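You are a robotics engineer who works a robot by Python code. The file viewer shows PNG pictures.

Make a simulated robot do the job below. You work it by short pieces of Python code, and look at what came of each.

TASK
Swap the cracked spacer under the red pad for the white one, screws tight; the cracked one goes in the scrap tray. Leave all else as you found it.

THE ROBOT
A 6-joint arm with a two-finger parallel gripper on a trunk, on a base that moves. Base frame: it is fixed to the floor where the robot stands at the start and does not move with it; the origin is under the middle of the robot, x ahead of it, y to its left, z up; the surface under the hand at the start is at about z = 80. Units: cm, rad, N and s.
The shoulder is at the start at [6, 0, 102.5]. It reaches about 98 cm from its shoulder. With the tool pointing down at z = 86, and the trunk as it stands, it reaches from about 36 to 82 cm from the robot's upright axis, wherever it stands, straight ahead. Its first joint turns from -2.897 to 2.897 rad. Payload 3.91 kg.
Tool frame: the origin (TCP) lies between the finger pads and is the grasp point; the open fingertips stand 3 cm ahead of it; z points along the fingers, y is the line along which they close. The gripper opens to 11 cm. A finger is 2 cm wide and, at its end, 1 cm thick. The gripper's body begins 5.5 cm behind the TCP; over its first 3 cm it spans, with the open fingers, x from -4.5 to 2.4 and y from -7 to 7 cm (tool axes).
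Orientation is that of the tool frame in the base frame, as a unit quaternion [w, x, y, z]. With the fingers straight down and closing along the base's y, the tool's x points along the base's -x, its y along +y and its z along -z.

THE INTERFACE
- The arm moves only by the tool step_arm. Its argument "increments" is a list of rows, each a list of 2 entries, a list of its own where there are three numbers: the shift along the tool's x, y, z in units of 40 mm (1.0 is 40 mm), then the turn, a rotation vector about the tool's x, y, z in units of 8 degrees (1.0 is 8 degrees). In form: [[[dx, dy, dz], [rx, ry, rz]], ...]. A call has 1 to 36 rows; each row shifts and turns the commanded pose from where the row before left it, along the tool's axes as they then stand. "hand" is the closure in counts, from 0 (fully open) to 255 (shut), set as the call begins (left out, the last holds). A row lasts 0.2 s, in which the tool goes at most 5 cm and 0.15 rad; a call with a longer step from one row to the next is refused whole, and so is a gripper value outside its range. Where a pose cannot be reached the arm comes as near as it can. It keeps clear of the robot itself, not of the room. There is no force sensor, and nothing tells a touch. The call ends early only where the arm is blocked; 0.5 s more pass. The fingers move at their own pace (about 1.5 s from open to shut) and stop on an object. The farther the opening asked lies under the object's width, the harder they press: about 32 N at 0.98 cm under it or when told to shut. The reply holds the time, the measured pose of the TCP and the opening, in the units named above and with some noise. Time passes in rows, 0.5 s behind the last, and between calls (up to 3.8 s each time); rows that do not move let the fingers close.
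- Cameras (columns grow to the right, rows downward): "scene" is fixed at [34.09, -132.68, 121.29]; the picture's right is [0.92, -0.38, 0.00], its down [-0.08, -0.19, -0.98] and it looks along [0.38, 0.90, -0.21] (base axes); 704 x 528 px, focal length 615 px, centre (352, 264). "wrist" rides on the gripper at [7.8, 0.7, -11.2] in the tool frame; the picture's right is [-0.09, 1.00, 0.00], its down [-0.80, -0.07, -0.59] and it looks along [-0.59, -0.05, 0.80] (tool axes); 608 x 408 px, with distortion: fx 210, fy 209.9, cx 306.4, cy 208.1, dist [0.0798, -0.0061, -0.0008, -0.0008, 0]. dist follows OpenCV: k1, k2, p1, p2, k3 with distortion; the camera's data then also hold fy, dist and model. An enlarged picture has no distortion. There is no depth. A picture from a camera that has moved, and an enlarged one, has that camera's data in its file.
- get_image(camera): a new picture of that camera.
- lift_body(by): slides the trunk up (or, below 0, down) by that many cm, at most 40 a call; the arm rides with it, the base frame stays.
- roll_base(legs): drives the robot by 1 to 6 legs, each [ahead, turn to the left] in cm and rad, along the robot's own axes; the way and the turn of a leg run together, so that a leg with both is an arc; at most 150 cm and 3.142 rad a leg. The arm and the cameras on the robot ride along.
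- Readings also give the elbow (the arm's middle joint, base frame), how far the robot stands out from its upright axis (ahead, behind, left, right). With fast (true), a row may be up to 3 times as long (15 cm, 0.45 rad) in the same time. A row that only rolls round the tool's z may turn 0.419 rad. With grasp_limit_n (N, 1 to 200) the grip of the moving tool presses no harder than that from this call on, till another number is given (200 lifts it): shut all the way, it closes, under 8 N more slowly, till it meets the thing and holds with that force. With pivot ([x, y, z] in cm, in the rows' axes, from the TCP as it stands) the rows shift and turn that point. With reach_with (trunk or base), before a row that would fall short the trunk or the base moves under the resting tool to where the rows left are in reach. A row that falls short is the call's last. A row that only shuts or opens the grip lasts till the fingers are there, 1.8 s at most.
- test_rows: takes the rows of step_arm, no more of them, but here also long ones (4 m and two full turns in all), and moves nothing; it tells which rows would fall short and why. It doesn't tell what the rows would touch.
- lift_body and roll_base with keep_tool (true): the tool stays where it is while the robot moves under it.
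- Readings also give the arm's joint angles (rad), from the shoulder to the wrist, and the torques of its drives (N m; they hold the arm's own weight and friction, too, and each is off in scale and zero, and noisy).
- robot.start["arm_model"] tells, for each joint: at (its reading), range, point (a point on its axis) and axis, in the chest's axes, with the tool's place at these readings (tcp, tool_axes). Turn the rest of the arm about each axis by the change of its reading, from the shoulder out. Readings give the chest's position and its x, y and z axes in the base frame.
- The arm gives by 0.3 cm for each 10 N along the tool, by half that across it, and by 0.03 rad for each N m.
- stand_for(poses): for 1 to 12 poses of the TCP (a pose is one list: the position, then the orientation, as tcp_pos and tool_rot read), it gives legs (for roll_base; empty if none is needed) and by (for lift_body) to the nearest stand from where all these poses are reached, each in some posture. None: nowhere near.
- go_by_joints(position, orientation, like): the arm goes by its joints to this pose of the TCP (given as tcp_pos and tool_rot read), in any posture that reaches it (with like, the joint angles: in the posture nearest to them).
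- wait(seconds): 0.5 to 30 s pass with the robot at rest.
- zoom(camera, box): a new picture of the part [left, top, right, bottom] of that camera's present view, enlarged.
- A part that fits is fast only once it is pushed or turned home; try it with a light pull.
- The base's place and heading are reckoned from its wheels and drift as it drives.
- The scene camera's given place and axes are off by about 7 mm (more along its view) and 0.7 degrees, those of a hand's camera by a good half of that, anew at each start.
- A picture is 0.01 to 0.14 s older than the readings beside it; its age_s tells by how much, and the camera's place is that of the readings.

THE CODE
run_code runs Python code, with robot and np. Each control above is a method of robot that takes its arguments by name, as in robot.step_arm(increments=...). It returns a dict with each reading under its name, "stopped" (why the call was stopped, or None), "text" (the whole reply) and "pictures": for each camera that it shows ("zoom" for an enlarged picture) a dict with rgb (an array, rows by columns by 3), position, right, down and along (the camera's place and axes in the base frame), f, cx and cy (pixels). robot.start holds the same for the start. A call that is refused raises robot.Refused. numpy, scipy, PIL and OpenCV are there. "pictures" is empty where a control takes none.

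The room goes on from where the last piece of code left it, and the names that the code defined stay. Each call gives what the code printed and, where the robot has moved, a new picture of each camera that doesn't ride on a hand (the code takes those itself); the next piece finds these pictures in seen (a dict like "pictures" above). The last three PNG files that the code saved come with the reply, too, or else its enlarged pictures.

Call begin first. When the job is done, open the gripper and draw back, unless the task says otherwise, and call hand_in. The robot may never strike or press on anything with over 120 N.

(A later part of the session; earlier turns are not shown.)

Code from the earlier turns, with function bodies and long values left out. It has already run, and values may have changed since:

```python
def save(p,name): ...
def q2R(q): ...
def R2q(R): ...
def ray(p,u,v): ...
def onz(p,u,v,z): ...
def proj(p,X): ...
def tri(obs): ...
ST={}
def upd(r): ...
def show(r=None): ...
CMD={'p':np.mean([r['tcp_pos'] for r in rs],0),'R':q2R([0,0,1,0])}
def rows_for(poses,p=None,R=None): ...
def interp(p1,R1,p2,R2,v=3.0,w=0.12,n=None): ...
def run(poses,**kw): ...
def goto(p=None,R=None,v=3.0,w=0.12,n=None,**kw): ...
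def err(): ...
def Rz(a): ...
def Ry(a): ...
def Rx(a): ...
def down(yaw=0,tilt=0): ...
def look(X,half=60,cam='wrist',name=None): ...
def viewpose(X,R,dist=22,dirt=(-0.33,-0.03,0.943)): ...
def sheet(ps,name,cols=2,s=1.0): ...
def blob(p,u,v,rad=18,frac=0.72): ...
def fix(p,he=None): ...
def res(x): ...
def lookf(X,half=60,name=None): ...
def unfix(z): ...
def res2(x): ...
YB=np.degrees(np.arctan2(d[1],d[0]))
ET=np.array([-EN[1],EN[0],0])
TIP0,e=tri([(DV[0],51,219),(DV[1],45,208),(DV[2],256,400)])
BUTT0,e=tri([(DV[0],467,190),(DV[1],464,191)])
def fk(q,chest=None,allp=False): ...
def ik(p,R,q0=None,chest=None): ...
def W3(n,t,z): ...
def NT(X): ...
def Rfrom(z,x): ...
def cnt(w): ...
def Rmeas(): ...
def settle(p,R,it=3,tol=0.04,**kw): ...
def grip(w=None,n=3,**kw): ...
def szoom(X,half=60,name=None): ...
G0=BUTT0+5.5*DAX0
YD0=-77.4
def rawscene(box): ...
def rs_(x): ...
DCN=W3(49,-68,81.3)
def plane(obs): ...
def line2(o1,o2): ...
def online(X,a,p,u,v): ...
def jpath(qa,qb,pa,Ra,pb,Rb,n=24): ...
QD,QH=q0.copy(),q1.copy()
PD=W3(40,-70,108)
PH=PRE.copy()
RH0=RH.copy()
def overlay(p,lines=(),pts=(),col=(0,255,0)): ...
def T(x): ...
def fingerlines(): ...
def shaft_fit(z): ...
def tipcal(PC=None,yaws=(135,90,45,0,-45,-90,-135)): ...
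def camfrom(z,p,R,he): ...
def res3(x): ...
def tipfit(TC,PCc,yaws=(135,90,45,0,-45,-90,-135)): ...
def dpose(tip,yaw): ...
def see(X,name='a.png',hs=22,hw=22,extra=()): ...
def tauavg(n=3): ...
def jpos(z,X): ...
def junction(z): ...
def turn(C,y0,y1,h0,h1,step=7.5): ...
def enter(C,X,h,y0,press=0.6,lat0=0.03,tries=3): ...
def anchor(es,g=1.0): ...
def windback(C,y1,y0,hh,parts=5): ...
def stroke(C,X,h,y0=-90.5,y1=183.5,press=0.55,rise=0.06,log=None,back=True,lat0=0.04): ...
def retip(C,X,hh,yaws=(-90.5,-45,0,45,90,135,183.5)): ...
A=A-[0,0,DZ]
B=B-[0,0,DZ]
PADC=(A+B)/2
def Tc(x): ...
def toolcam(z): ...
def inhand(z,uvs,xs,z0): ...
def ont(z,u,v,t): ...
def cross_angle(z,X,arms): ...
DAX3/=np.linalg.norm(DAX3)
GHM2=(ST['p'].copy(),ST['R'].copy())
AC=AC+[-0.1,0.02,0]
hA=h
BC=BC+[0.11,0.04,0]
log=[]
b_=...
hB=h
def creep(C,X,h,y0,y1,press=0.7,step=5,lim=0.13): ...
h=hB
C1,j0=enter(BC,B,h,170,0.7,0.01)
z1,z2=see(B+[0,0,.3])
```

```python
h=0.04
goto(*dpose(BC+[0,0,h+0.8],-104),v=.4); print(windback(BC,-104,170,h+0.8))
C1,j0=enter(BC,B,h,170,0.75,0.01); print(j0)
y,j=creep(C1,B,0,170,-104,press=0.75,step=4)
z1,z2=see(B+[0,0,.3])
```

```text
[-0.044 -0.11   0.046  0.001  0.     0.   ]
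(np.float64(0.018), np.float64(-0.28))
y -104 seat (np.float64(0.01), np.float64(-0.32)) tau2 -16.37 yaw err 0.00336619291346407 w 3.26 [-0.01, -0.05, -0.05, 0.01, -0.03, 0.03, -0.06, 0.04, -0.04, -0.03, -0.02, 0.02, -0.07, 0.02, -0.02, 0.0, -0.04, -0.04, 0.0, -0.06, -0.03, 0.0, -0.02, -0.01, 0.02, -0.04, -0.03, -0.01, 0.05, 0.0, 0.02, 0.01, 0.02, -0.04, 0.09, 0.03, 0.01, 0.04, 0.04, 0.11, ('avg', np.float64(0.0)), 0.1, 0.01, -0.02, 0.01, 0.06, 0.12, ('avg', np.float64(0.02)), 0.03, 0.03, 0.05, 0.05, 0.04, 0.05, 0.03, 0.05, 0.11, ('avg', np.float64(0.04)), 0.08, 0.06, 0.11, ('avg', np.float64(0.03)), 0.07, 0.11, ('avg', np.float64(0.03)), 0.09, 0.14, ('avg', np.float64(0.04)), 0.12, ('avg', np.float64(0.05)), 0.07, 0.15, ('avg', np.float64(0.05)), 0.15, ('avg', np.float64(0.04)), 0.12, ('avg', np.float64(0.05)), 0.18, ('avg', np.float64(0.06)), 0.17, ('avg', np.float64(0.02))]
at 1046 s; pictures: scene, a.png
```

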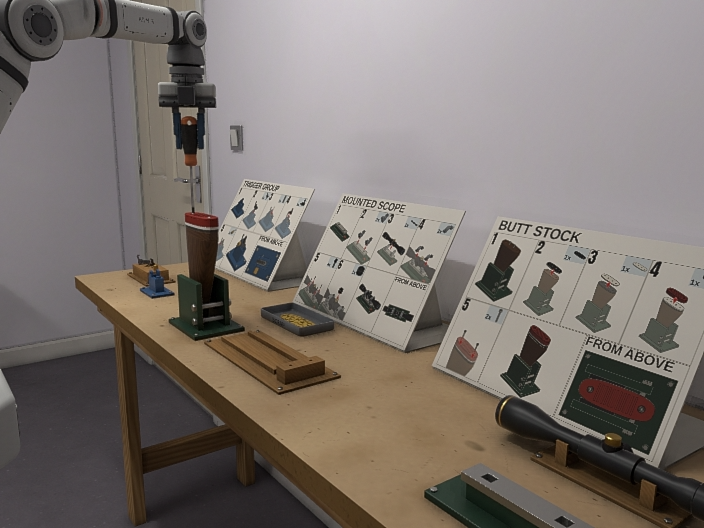

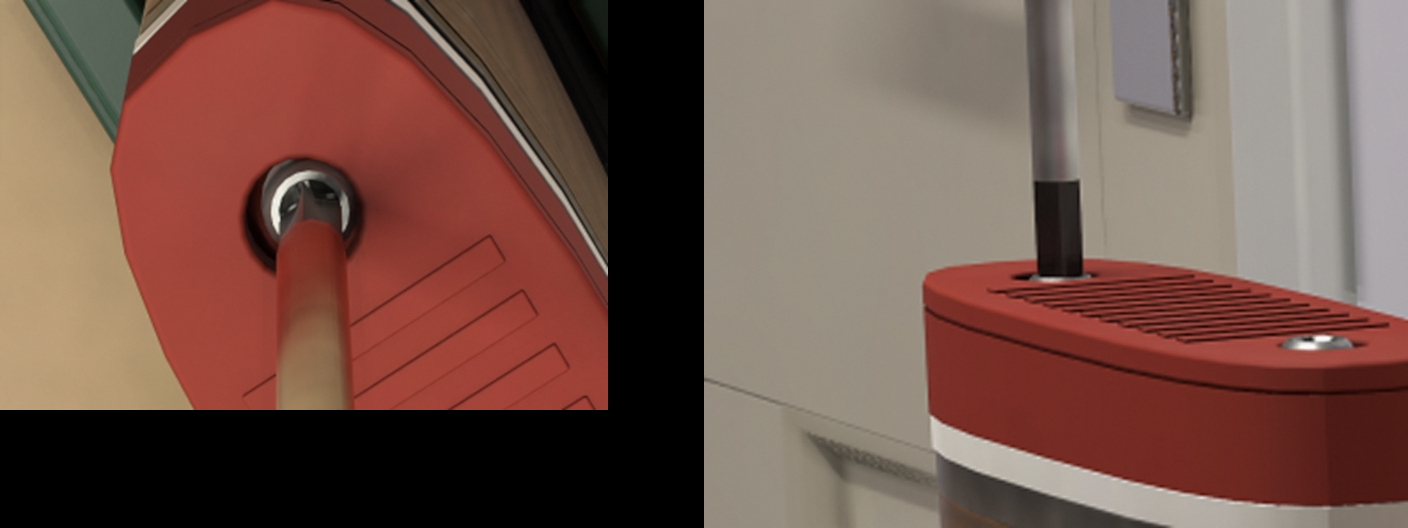

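```python
goto(*dpose(C1+[0,0,-0.75],-101),n=1); goto(*dpose(BC+[0,0,0.9],-101),v=.3); w1=lookf(B,30)
goto(*dpose(BC+[0,0,3],-101),v=1); s1=szoom(PADC-[0,0,1],22,'a.png'); w2=lookf(PADC,60)
goto(*dpose(AC+[0,0,3],-101),v=1.5); print(windback(AC,-101,187.5,1.5)); goto(*dpose(AC+[0,0,.6],187.5),v=.4); w3=lookf(A,30)
sheet([w1,w2,w3],'b.png')
```

```text
Traceback (most recent call last):
  File "code78", line 4, in <module>
    goto(*dpose(AC+[0,0,3],-101),v=1.5); print(windback(AC,-101,187.5,1.5)); goto(*dpose(AC+[0,0,.6],187.5),v=.4); w3=lookf(A,30)
                                               ~~~~~~~~^^^^^^^^^^^^^^^^^^^
  File "code40", line 9, in windback
    turn(C,y1+(y0-y1)*k/parts,y1+(y0-y1)*(k+1)/parts,hh,hh,19); es.append(np.r_[err()])
    ~~~~^^^^^^^^^^^^^^^^^^^^^^^^^^^^^^^^^^^^^^^^^^^^^^^^^^^^^^
  File "code35", line 12, in turn
    return run([dpose(C+[0,0,h0+(h1-h0)*k/n],y0+(y1-y0)*k/n) for k in range(1,n+1)])
  File "code5", line 28, in run
    r=upd(robot.step_arm(increments=rows_for(ch),**kw))
          ~~~~~~~~~~~~~~^^^^^^^^^^^^^^^^^^^^^^^^^^^^^^
Refused: row 1 steps farther than a row can; nothing moved
at 1050 s; pictures: scene, a.png
```

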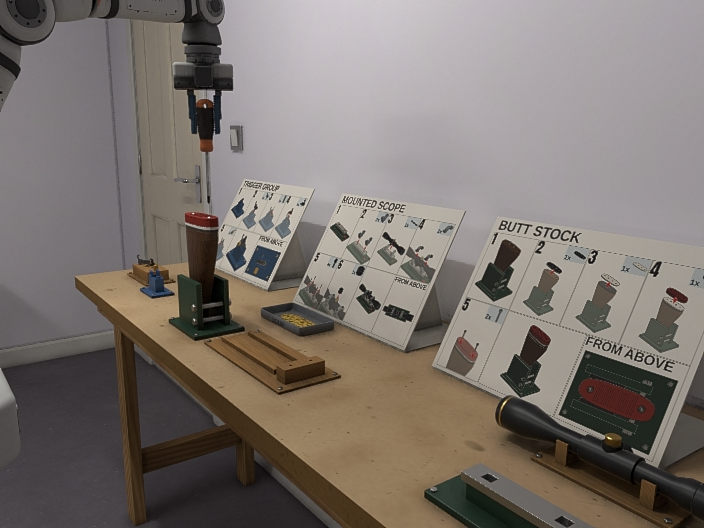

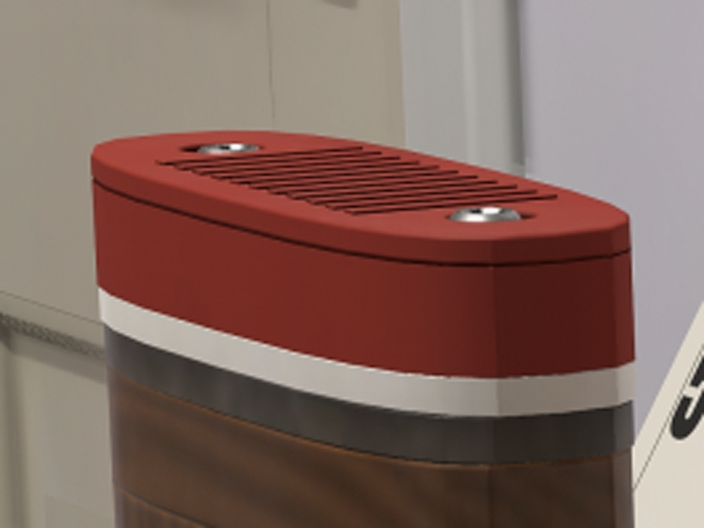

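```python
goto(*dpose(AC+[0,0,1.2],-101),v=.6); print(windback(AC,-101,187.5,1.2)); goto(*dpose(AC+[0,0,.6],187.5),v=.4); w3=lookf(A,30)
sheet([w1,w2,w3],'b.png'); print(jpos(szoom(A+[0,0,.5],22),A))
```

```text
[ 0.017 -0.07  -0.013 -0.001 -0.001  0.003]
(np.float64(0.102), np.float64(0.6))
at 1059 s; pictures: scene, b.png
```

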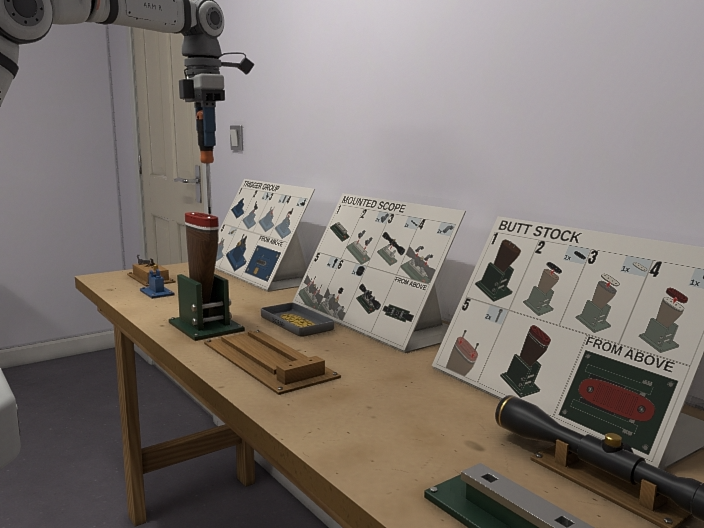

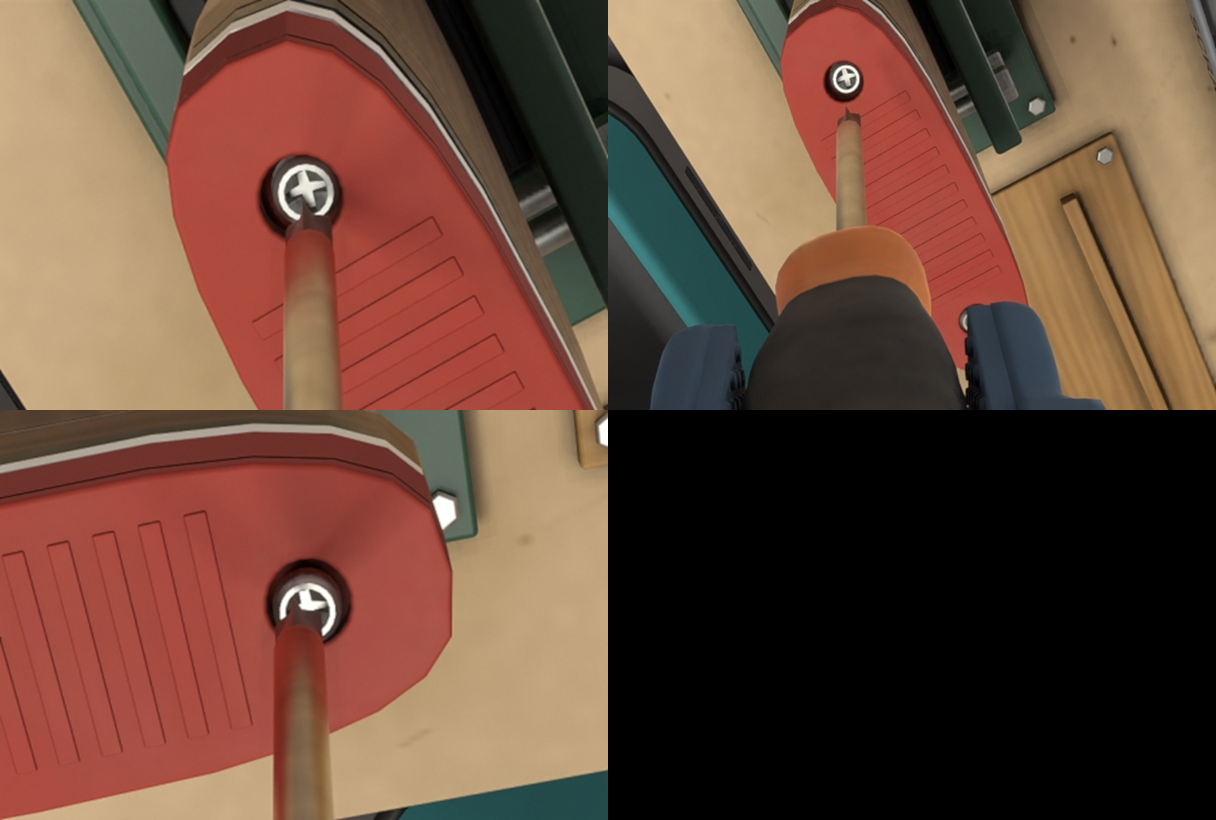

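```python
AC=AC+[-0.03,-0.08,0]; h=hA
def creep(C,X,h,y0,y1,press=0.7,step=5,lim=0.25):
    y=y0; L=[]
    while y>y1+1e-6:
        y=max(y1,y-step); r=run([dpose(C+[0,0,h-press],y)]); t7=r['joint torques'][6]+0.025; L.append(round(t7,2))
        if r['stopped'] or t7>lim: break
    j=jpos(szoom(X+[0,0,.5],22),X); print('y',y,'seat',j,'tau2',ST['r']['joint torques'][1],'yaw err',err()[1][2],'w',ST['r']['width'],L)
    return y,j
C1,j0=enter(AC,A,h,187.5,0.7,0.04); print(j0)
y,j=creep(C1,A,h-0.03,187.5,-86.5,step=8)
sa=szoom(PADC-[0,0,1],22)
if y<=-86.4:
    h=0.04
    goto(*dpose(AC+[0,0,h+0.8],-86.5),v=.4); print(windback(AC,-86.5,187.5,h+0.8))
    C1,j0=enter(AC,A,h,187.5,0.75,0.04); print(j0)
    y,j=creep(C1,A,0,187.5,-86.5,press=0.75,step=4,lim=0.22)
sb=szoom(PADC-[0,0,1],22); sheet([sa,sb],'a.png'); w=lookf(A,25,'b.png')
```

```text
(np.float64(0.034), np.float64(-0.215))
y -86.5 seat (np.float64(0.037), np.float64(-0.292)) tau2 -13.04 yaw err 0.001115415132717511 w 3.26 [0.03, -0.0, 0.04, -0.14, -0.01, -0.06, -0.03, 0.04, -0.05, -0.03, 0.04, -0.03, 0.04, -0.0, 0.03, 0.07, -0.07, -0.0, 0.04, -0.03, 0.02, -0.03, 0.01, -0.07, -0.03, 0.04, 0.01, 0.04, -0.03, 0.02, 0.02, -0.01, 0.03, -0.05, 0.07]
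[ 0.027  0.061 -0.069 -0.001  0.001 -0.002]
(np.float64(0.03), np.float64(-0.292))
y -86.5 seat (np.float64(0.041), np.float64(-0.33)) tau2 -15.01 yaw err 0.003949125293807833 w 3.26 [0.03, 0.02, -0.03, 0.07, 0.02, -0.0, 0.04, 0.02, 0.02, 0.04, 0.04, 0.01, 0.01, 0.01, 0.01, -0.0, -0.03, 0.06, 0.03, 0.02, 0.01, 0.04, -0.0, 0.04, 0.04, -0.06, 0.08, 0.01, 0.04, 0.06, 0.03, 0.04, 0.08, -0.03, -0.03, 0.08, 0.08, 0.08, 0.03, 0.02, 0.04, 0.07, 0.06, 0.08, 0.04, 0.08, 0.01, 0.04, 0.1, 0.08, 0.07, 0.12, -0.0, 0.1, 0.08, 0.08, 0.11, 0.12, 0.1, 0.11, 0.1, 0.14, 0.08, 0.1, 0.11, 0.15, 0.15, 0.14, 0.07]
at 1132 s; pictures: scene, a.png, b.png
```

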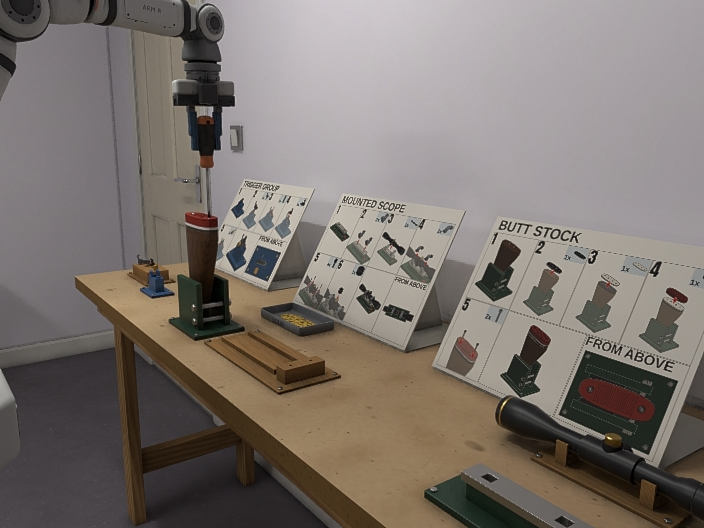

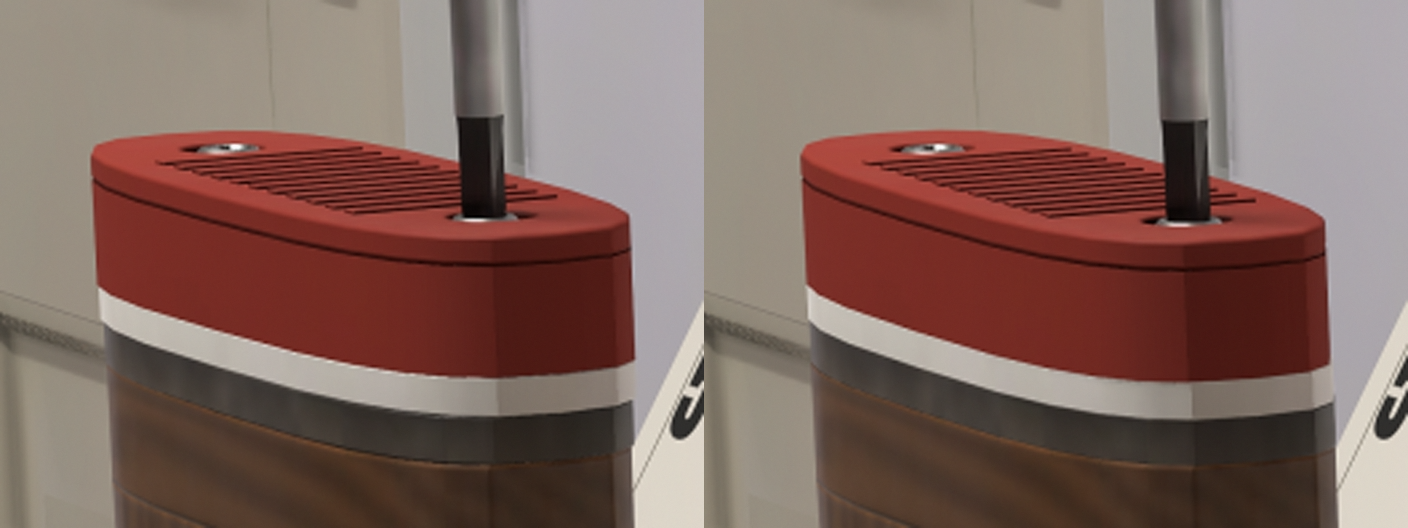

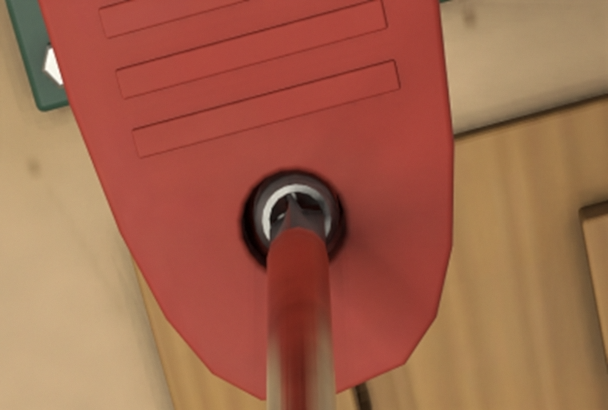

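```python
h=0.0
goto(*dpose(C1+[0,0,-0.75],-84),n=1)
goto(*dpose(AC+[0,0,h+0.8],-84),v=.4); w0=lookf(A,22); print(windback(AC,-84,189,h+0.8)); w1=lookf(A,22)
C1,j0=enter(AC,A,h,189,0.85,0.04); print(j0)
y=189; ims=[]
for y1 in (144,99):
    y,j=creep(C1,A,0,y,y1,press=0.85,step=3,lim=0.33); ims.append(szoom(PADC-[0,0,1],22))
    if y>y1: break
sheet(ims,'a.png'); w=lookf(A,22); sheet([w0,w1,w],'b.png')
```

```text
[-0.069 -0.019  0.007  0.001 -0.004 -0.003]
(np.float64(0.06), np.float64(-0.331))
y 144 seat (np.float64(0.041), np.float64(-0.33)) tau2 -14.32 yaw err 0.01075162056782819 w 3.26 [0.08, 0.11, 0.11, 0.15, 0.11, 0.07, 0.21, 0.15, 0.14, 0.15, 0.2, 0.2, 0.04, 0.2, 0.18]
y 99 seat (np.float64(-0.015), np.float64(-0.341)) tau2 -13.38 yaw err 0.011437716073865858 w 3.26 [0.21, 0.23, 0.17, 0.14, 0.27, 0.23, 0.2, 0.21, 0.08, 0.18, 0.17, 0.17, 0.11, 0.26, 0.2]
at 1161 s; pictures: scene, a.png, b.png
```

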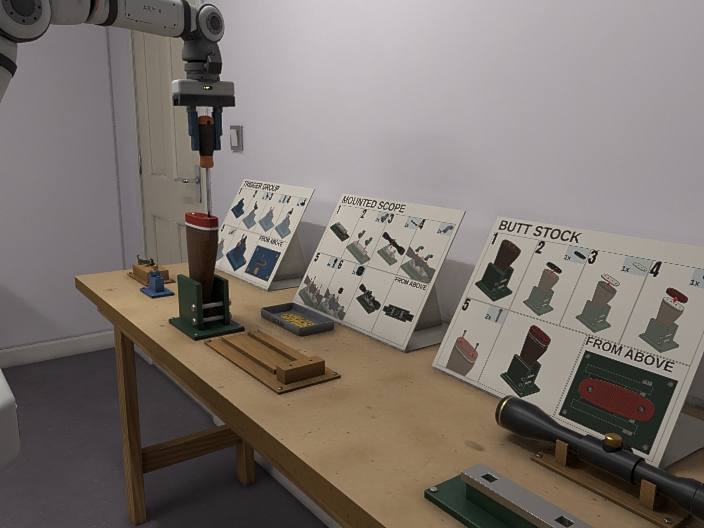

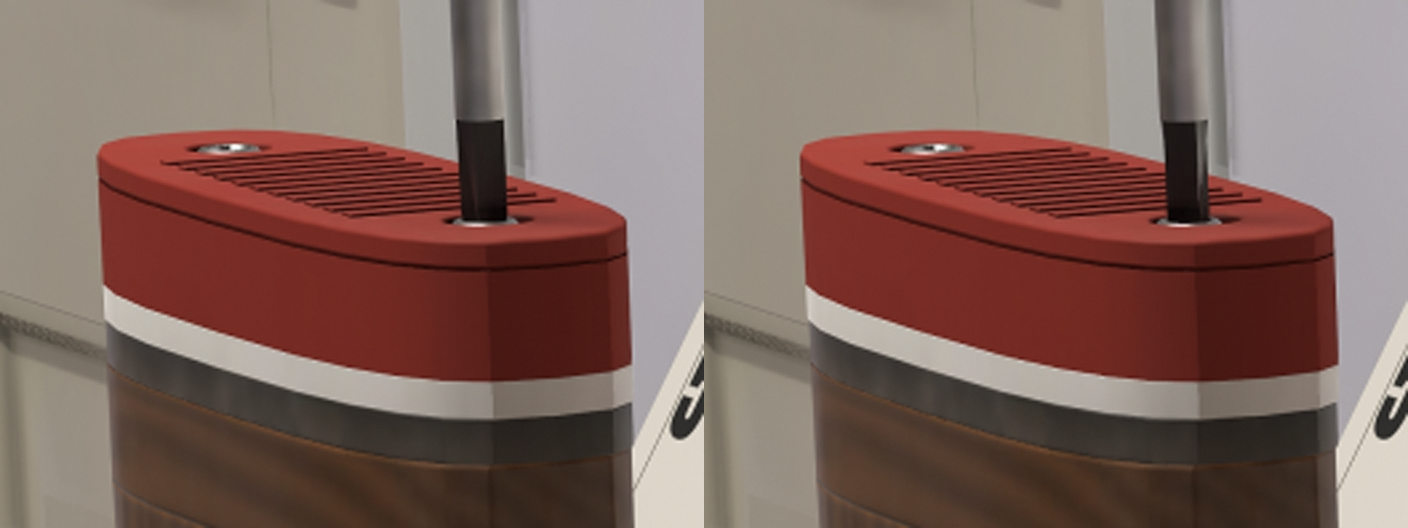

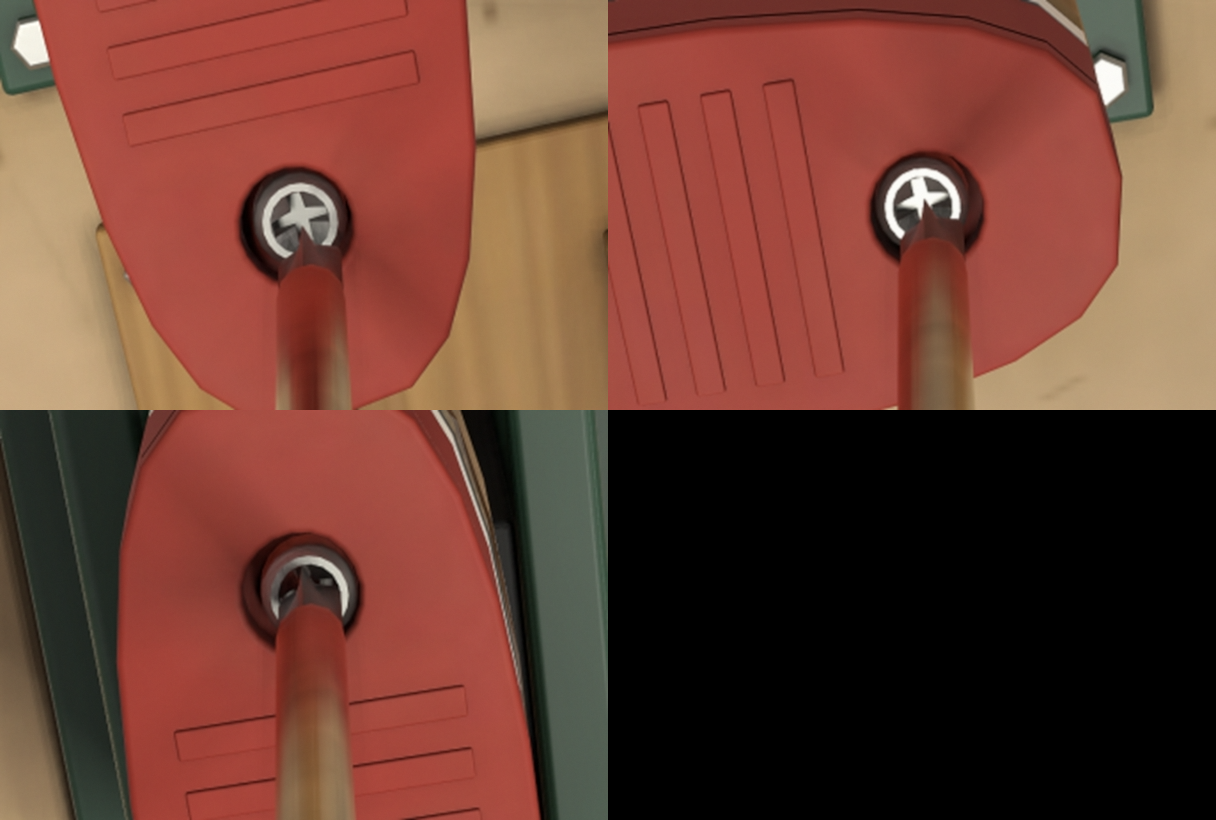

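```python
ims=[]
for y1 in (54,9):
    y,j=creep(C1,A,0,y,y1,press=0.85,step=3,lim=0.38); ims.append(szoom(PADC-[0,0,1],22))
    if y>y1: break
sheet(ims,'a.png'); w=lookf(A,22,'b.png')
```

```text
y 72 seat (np.float64(0.047), np.float64(-0.343)) tau2 -13.42 yaw err 0.03595996374363027 w 3.26 [0.27, 0.14, 0.27, 0.2, 0.31, 0.21, 0.29, 0.23, 1.05]
at 1166 s; pictures: scene, a.png, b.png
```

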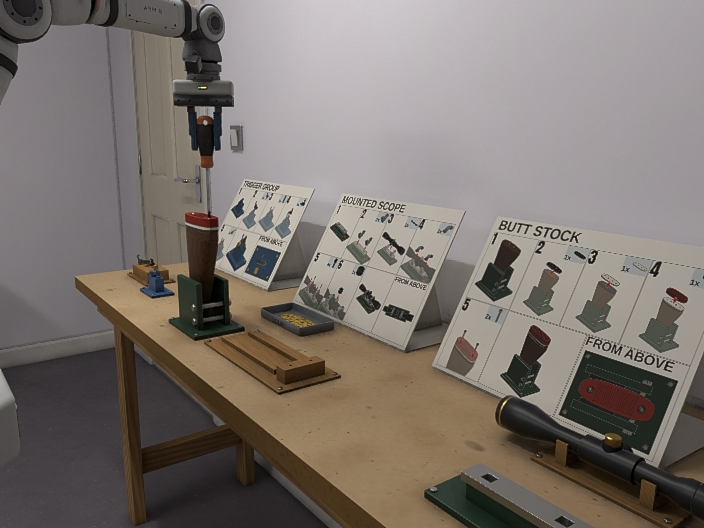

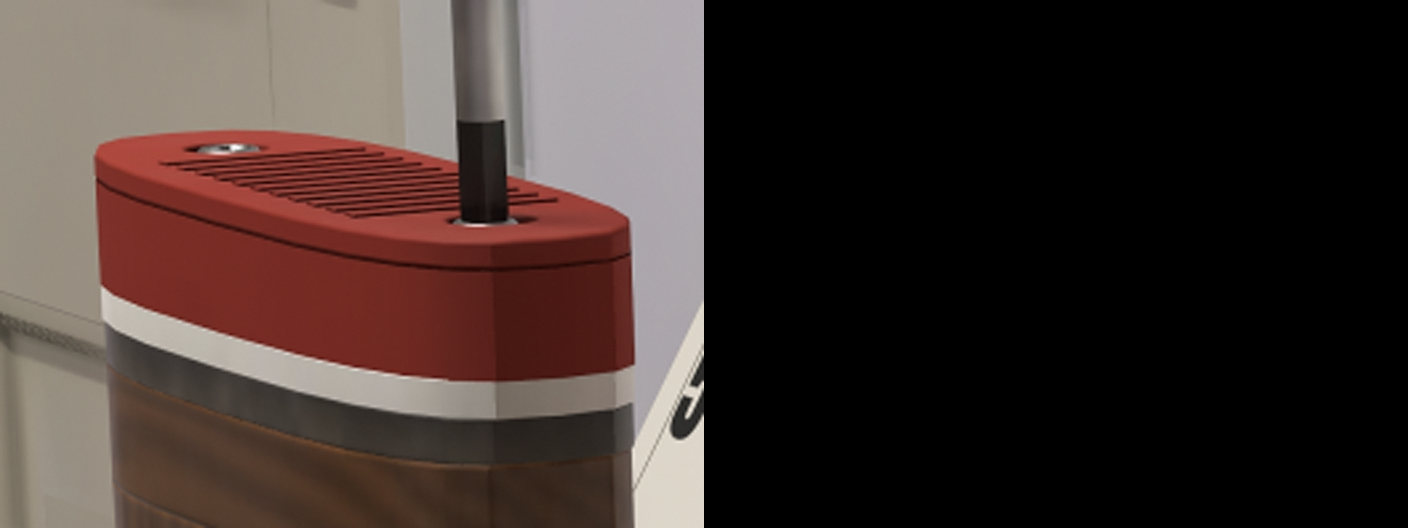

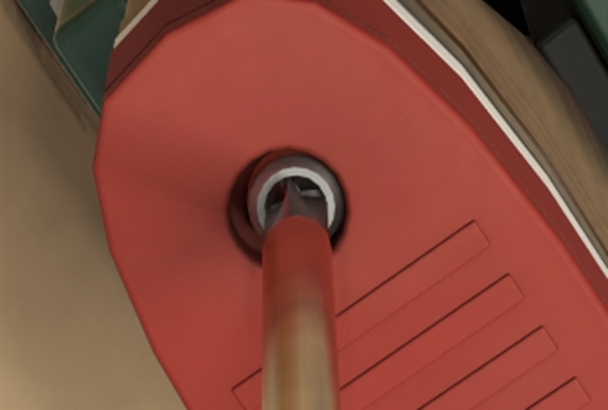

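```python
goto(*dpose(C1+[0,0,-0.85],75.5),n=1); print(ST['r']['joint torques'])
goto(*dpose(AC+[0,0,0.8],75.5),v=.3); wa=lookf(A,22)
goto(*dpose(AC+[0,0,2],75.5),v=.6); goto(*dpose(BC+[0,0,2],75.5),v=1.5); goto(*dpose(BC+[0,0,1],75.5),v=.5)
print(windback(BC,75.5,171,1.0)); goto(*dpose(BC+[0,0,.4],171),v=.3)
z1,z2=see(B+[0,0,.3],extra=[wa]); print(jpos(z2,B))
```

```text
[1.41, -13.88, -0.66, -5.26, -0.44, 0.04, -0.04]
[ 0.064  0.017  0.114 -0.005 -0.     0.005]
(np.float64(0.081), np.float64(0.443))
at 1176 s; pictures: scene, a.png
```

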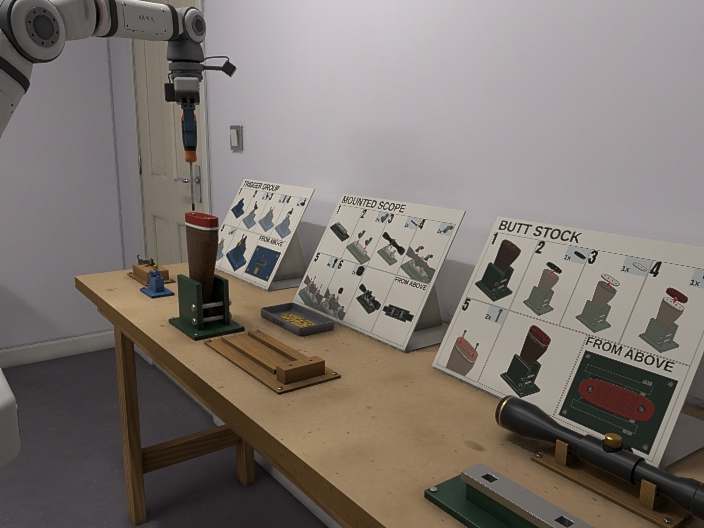

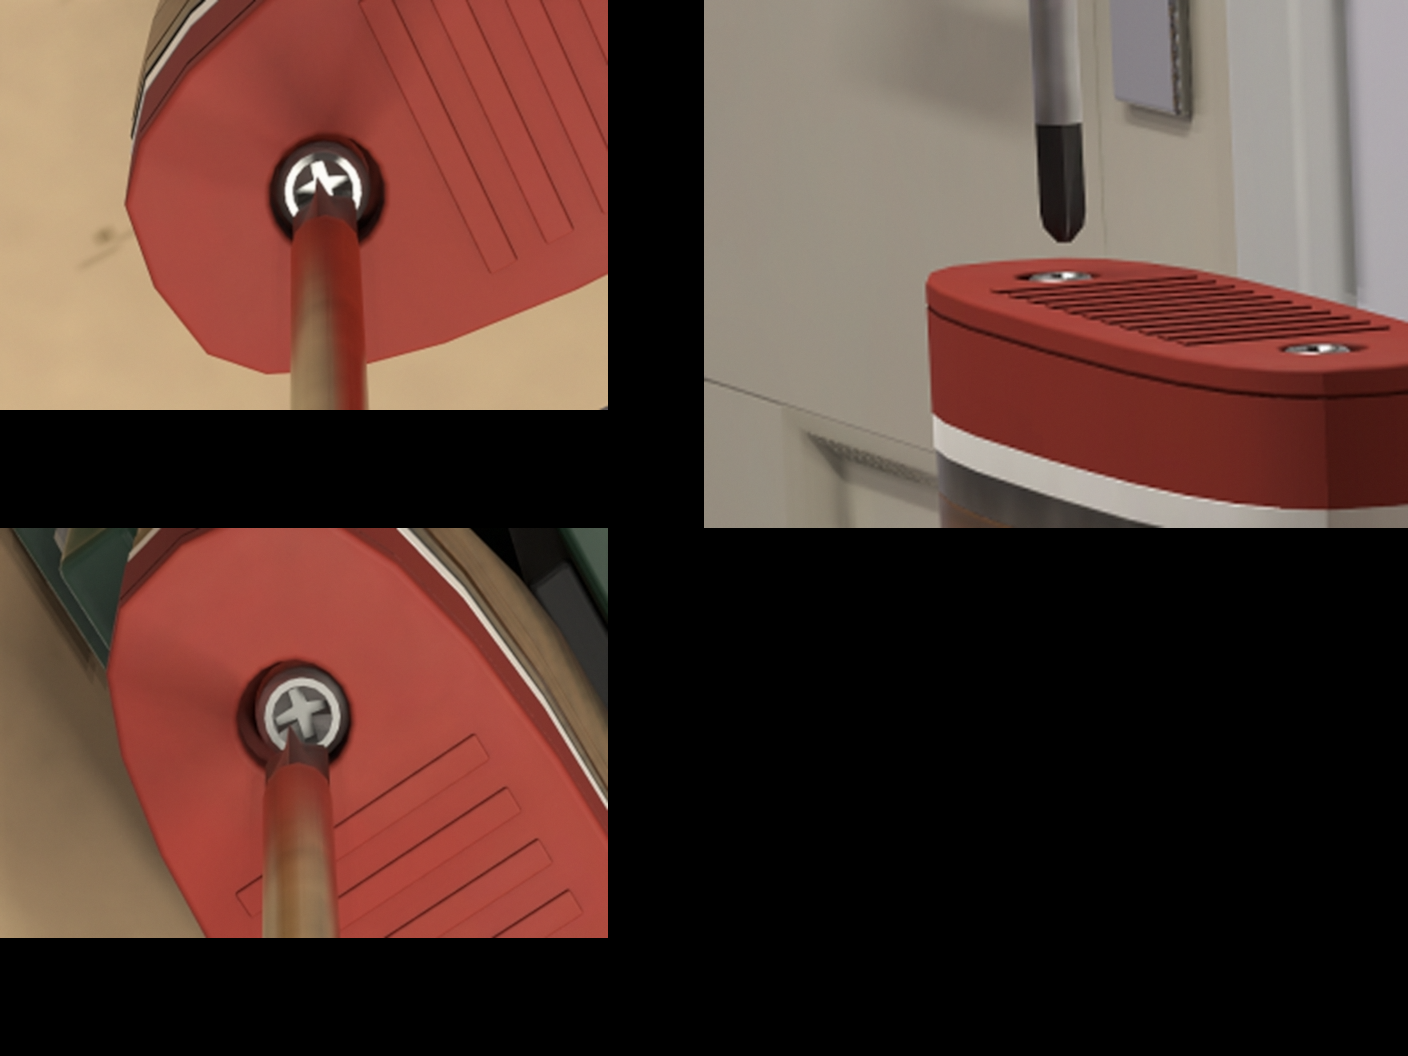

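```python
C1,j0=enter(BC,B,0,171,0.85,0.01); print(j0)
y,j=creep(C1,B,0,171,-20,press=0.9,step=2,lim=0.5)
s1=szoom(PADC-[0,0,1],22); w=lookf(B,22); sheet([w,s1],'a.png')
```

```text
(np.float64(0.016), np.float64(-0.32))
y 81 seat (np.float64(0.002), np.float64(-0.333)) tau2 -13.27 yaw err 0.022631325873363778 w 3.26 [0.07, 0.01, 0.04, 0.07, 0.08, 0.07, 0.04, 0.02, 0.07, 0.03, 0.1, 0.12, 0.1, 0.01, 0.12, 0.08, 0.02, 0.11, 0.03, 0.08, 0.11, 0.08, 0.12, 0.07, 0.12, 0.11, 0.15, 0.07, 0.14, 0.11, 0.11, 0.1, 0.2, 0.11, 0.08, 0.15, 0.07, 0.14, 0.12, 0.17, 0.12, 0.23, 0.11, 0.17, 0.84]
at 1202 s; pictures: scene, a.png
```

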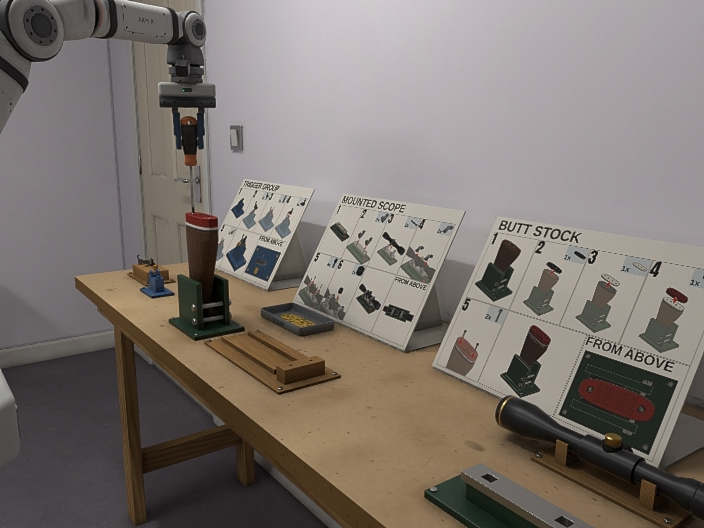

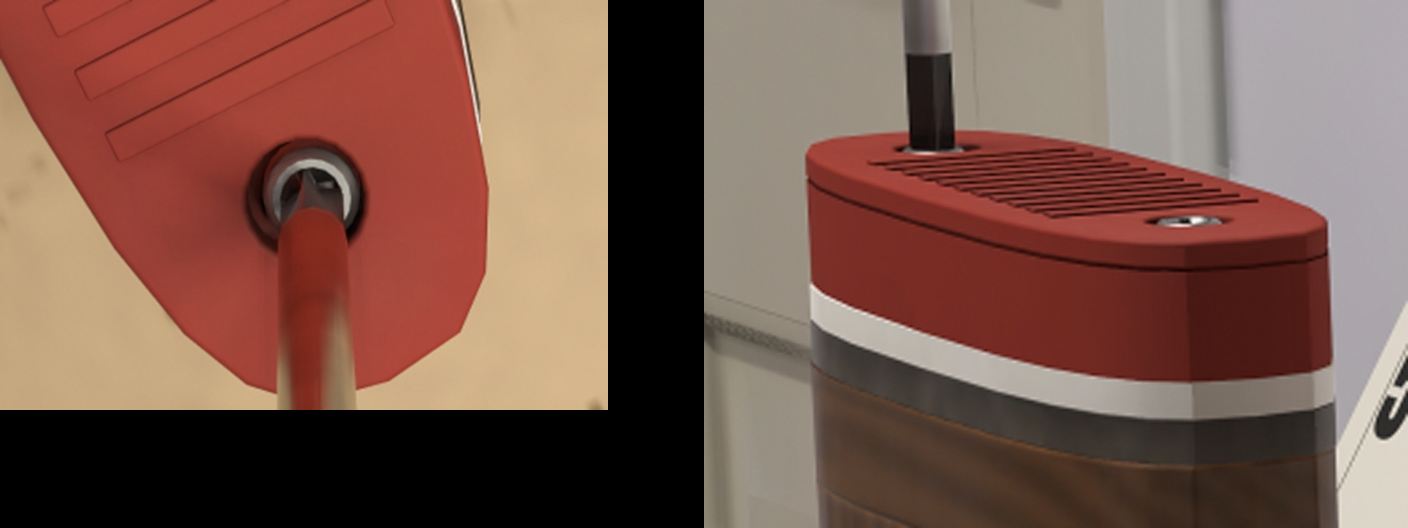

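```python
goto(*dpose(C1+[0,0,-0.9],83.5),n=1); print(ST['r']['joint torques'])
goto(*dpose(BC+[0,0,0.8],83.5),v=.3); wb=lookf(B,22)
goto(*dpose(BC+[0,0,2],75.5),v=.6); goto(*dpose(AC+[0,0,2],75.5),v=1.5); goto(*dpose(AC+[0,0,1],75.5),v=.5); wa2=lookf(A,22)
sheet([wa,wa2,wb],'a.png')
goto(*dpose(AC+[0,0,4],75.5),v=1)
goto(W3(45,-45,126),down(YB)); goto(PD,down(YB)); show()
r=run(jpath(QD,QH,PD,down(YB),PH,RH0,28)); show()
es=[]
for dz in (6,4,3,2):
    goto(GHM2[0]+[0,0,dz],GHM2[1],v=2 if dz==6 else .7); es.append(np.r_[err()])
print(anchor(es)); goto(GHM2[0]+[0,0,1],GHM2[1],v=.4); print(err())
z1=lookf(T([0,0,6]),70); z2=szoom(DCN,70); sheet([z1,z2],'b.png')
```

```text
[0.47, -12.96, -0.46, -4.45, -0.41, 0.03, 0.01]
t 1214.0 tcp [55.2, -58.54, 107.9] rot [0.001, -0.119, 0.993, 0.0] w 3.26 stopped None 
  q [0.654, 0.295, 0.0, 1.684, 0.0, 1.161, -0.654] tau [0.08, -16.65, -0.64, -8.64, -0.07, -0.01, -0.02]
t 1220.1 tcp [49.11, -58.0, 96.15] rot [-0.08, 0.722, 0.086, 0.682] w 3.26 stopped None 
  q [1.115, 0.576, 0.0, 2.48, 2.023, 1.473, 0.077] tau [0.09, -16.39, -0.56, -2.38, 0.13, 1.31, -0.02]
[ 0.135  0.102 -0.21  -0.001 -0.001 -0.001]
(array([ 0.11, -0.13,  0.12]), array([-0.001, -0.   ,  0.001]))
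at 1225 s; pictures: scene, a.png, b.png
```

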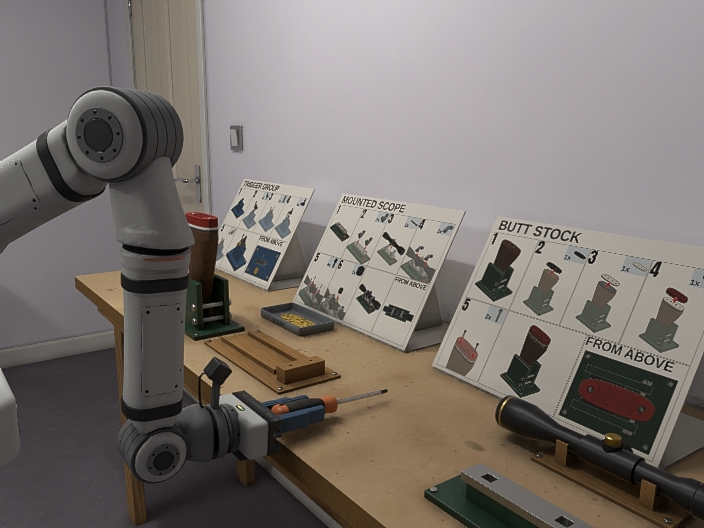

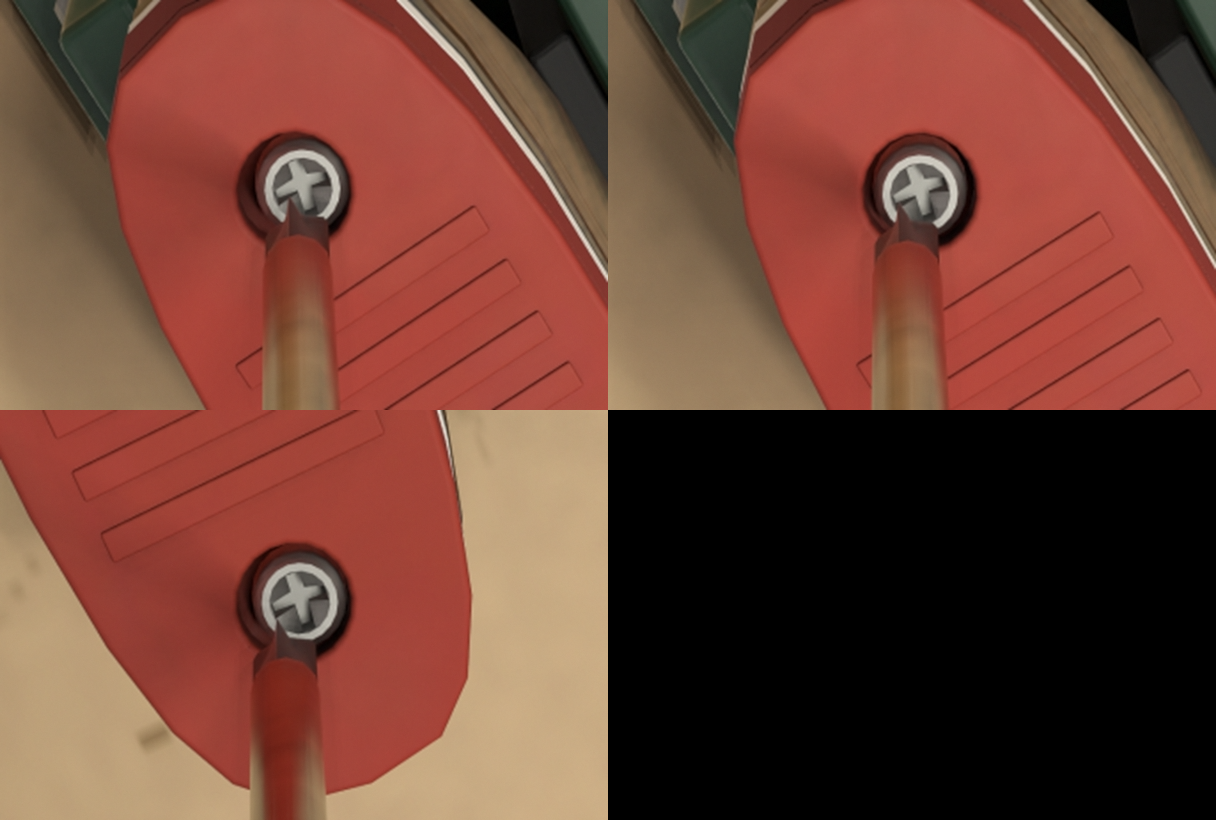

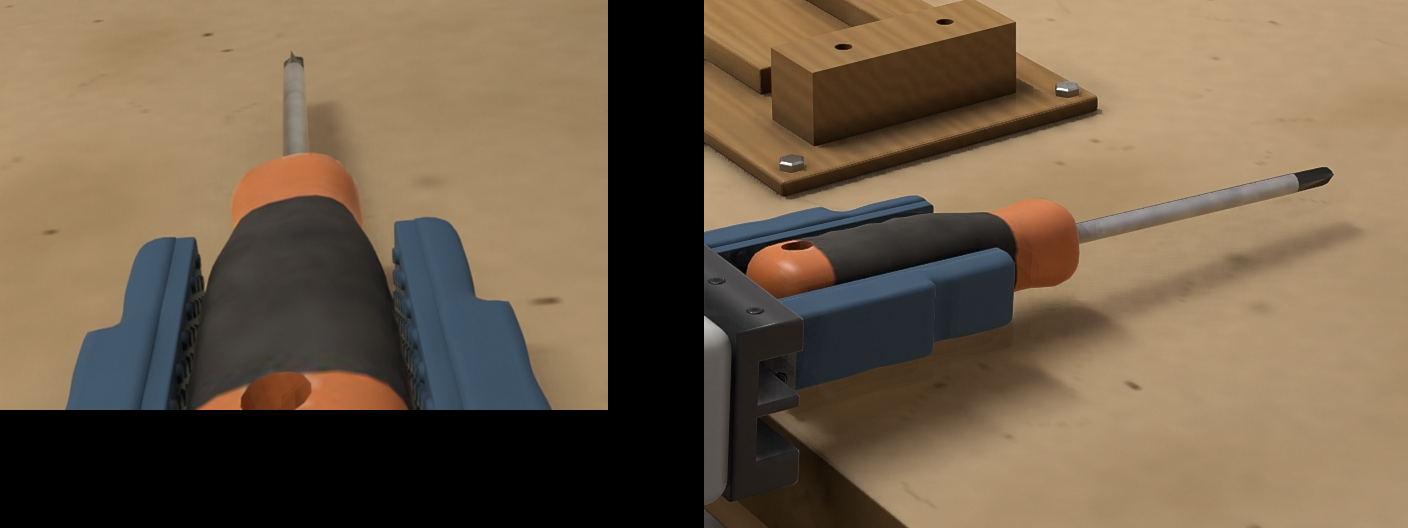

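```python
t0=tauavg(2)
for dz in (0.4,0.15,0.0,-0.12):
    goto(GHM2[0]+[0,0,dz],GHM2[1],v=0.2); t_=tauavg(2)-t0; print(dz,err()[0],t_)
    if t_[1]>1.0 or abs(t_[4])>0.15 or abs(t_[5])>0.15: break
grip(3.7,n=5); grip(6,n=4); goto(CMD['p']+[0,0,0.15],n=1)
goto(CMD['p']-9*DAX3,v=1)
goto(PH,RH0,v=2); r=run(jpath(QH,QD,PH,RH0,PD,down(YB),28)); show()
G2=W3(44.5,-67.65,83.45); es=[]
for dz in (16,11,8):
    goto(G2+[0,0,dz],down(YB),v=2,hand=cnt(7)); es.append(np.r_[err()])
print(anchor(es)); goto(G2+[0,0,4.5],down(YB),v=1)
z1=lookf(G2-[0,0,2],120); z2=szoom(G2,90)
sheet([overlay(z1,[[W3(39,-67.65,81.7),W3(55,-67.65,80.7)]],[G2-[0,0,2]]),z2],'a.png')
```

```text
0.4 [ 0.01 -0.02  0.04] [ 0.05 -0.1  -0.15  0.18 -0.02 -0.02  0.01]
0.15 [-0.01  0.11  0.13] [ 0.135 -0.1    0.045  0.24  -0.045 -0.01   0.   ]
0.0 [-0.05 -0.09  0.09] [ 0.    -0.245  0.105  0.25  -0.03  -0.02   0.025]
-0.12 [-0.06 -0.1   0.07] [ 0.125 -0.205 -0.105  0.21  -0.025  0.015 -0.005]
t 1246.4 tcp [55.29, -58.76, 108.04] rot [0.0, -0.117, 0.993, 0.002] w 5.95 stopped None 
  q [0.656, 0.295, 0.0, 1.681, 0.003, 1.169, -0.651] tau [0.94, -16.79, -0.29, -8.41, 0.07, -0.07, -0.01]
[-0.116  0.007  0.01   0.004  0.002 -0.002]
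at 1251 s; pictures: scene, a.png
```

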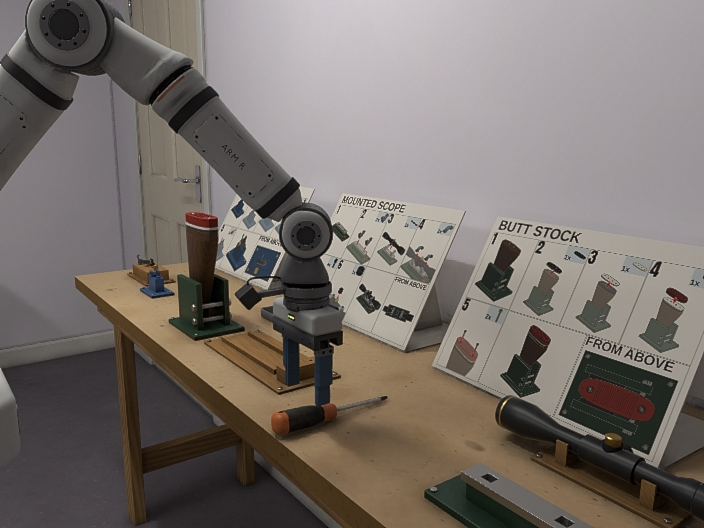

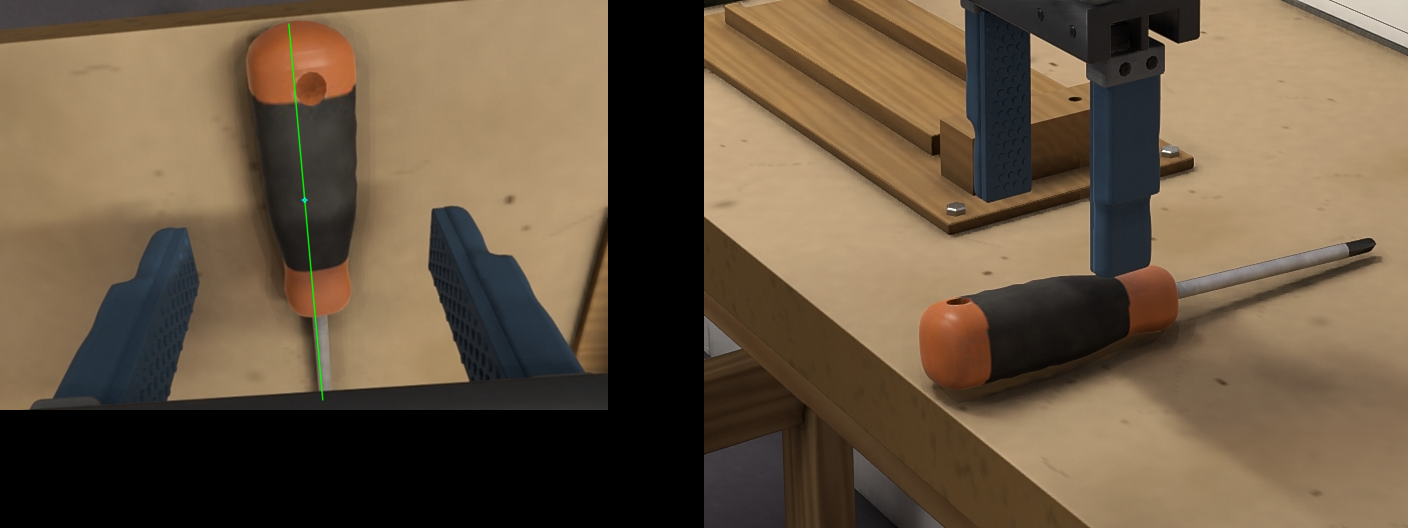

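```python
G2=G2+0.2*ET
goto(G2,down(YB-0.5),v=0.8); print(err()); grip(4.2,n=3); grip(None,n=6); show()
goto(G2+[0,0,5],v=1); goto(G2+[0,0,5],down(YD0)); es=[]
for dz in (5,3,2):
    goto(G0+[0,0,dz],down(YD0),v=2 if dz==5 else .7); es.append(np.r_[err()])
print(anchor(es)); goto(G0+[0,0,0.8],down(YD0),v=.4); t0=tauavg(2)
for dz in (0.4,0.2,0.05,-0.1,-0.25):
    goto(G0+[0,0,dz],v=0.2); t_=tauavg(2)-t0; print(dz,err()[0],t_)
    if t_[1]>0.9: break
grip(3.7,n=5); grip(6.5,n=4); goto(CMD['p']+[0,0,6],v=1); goto(CMD['p']+[0,0,10],v=2.5)
z1=lookf(W3(50,-77,81),110); z2=robot.zoom(camera='scene',box=[320,385,450,485])['pictures']['zoom']
sheet([overlay(z1,[],[BUTT0-[0,0,.3],TIP0-[0,0,.3]]),z2],'a.png')
```

```text
(array([ 0.131, -0.047,  0.16 ]), array([0.004, 0.   , 0.007]))
t 1255.7 tcp [59.25, -55.17, 83.38] rot [-0.002, -0.114, 0.993, -0.001] w 3.27 stopped None 
  q [0.565, 0.675, 0.0, 1.826, -0.003, 0.644, -0.552] tau [0.13, -21.31, -0.37, -6.27, -0.02, -0.05, -0.06]
[ 0.103 -0.098  0.033  0.002  0.003  0.008]
0.4 [-0.04   0.045  0.11 ] [ 0.015 -0.415 -0.14   0.01   0.015  0.015 -0.06 ]
0.2 [ 0.11  -0.005 -0.06 ] [ 0.135 -0.45   0.025  0.095  0.025  0.005 -0.03 ]
0.05 [ 0.04  -0.055  0.01 ] [ 0.15  -0.29  -0.245 -0.015  0.01  -0.005 -0.06 ]
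-0.1 [0.1   0.045 0.04 ] [ 0.045  1.48  -0.08   0.985  0.01  -0.025 -0.05 ]
at 1278 s; pictures: scene, a.png
```

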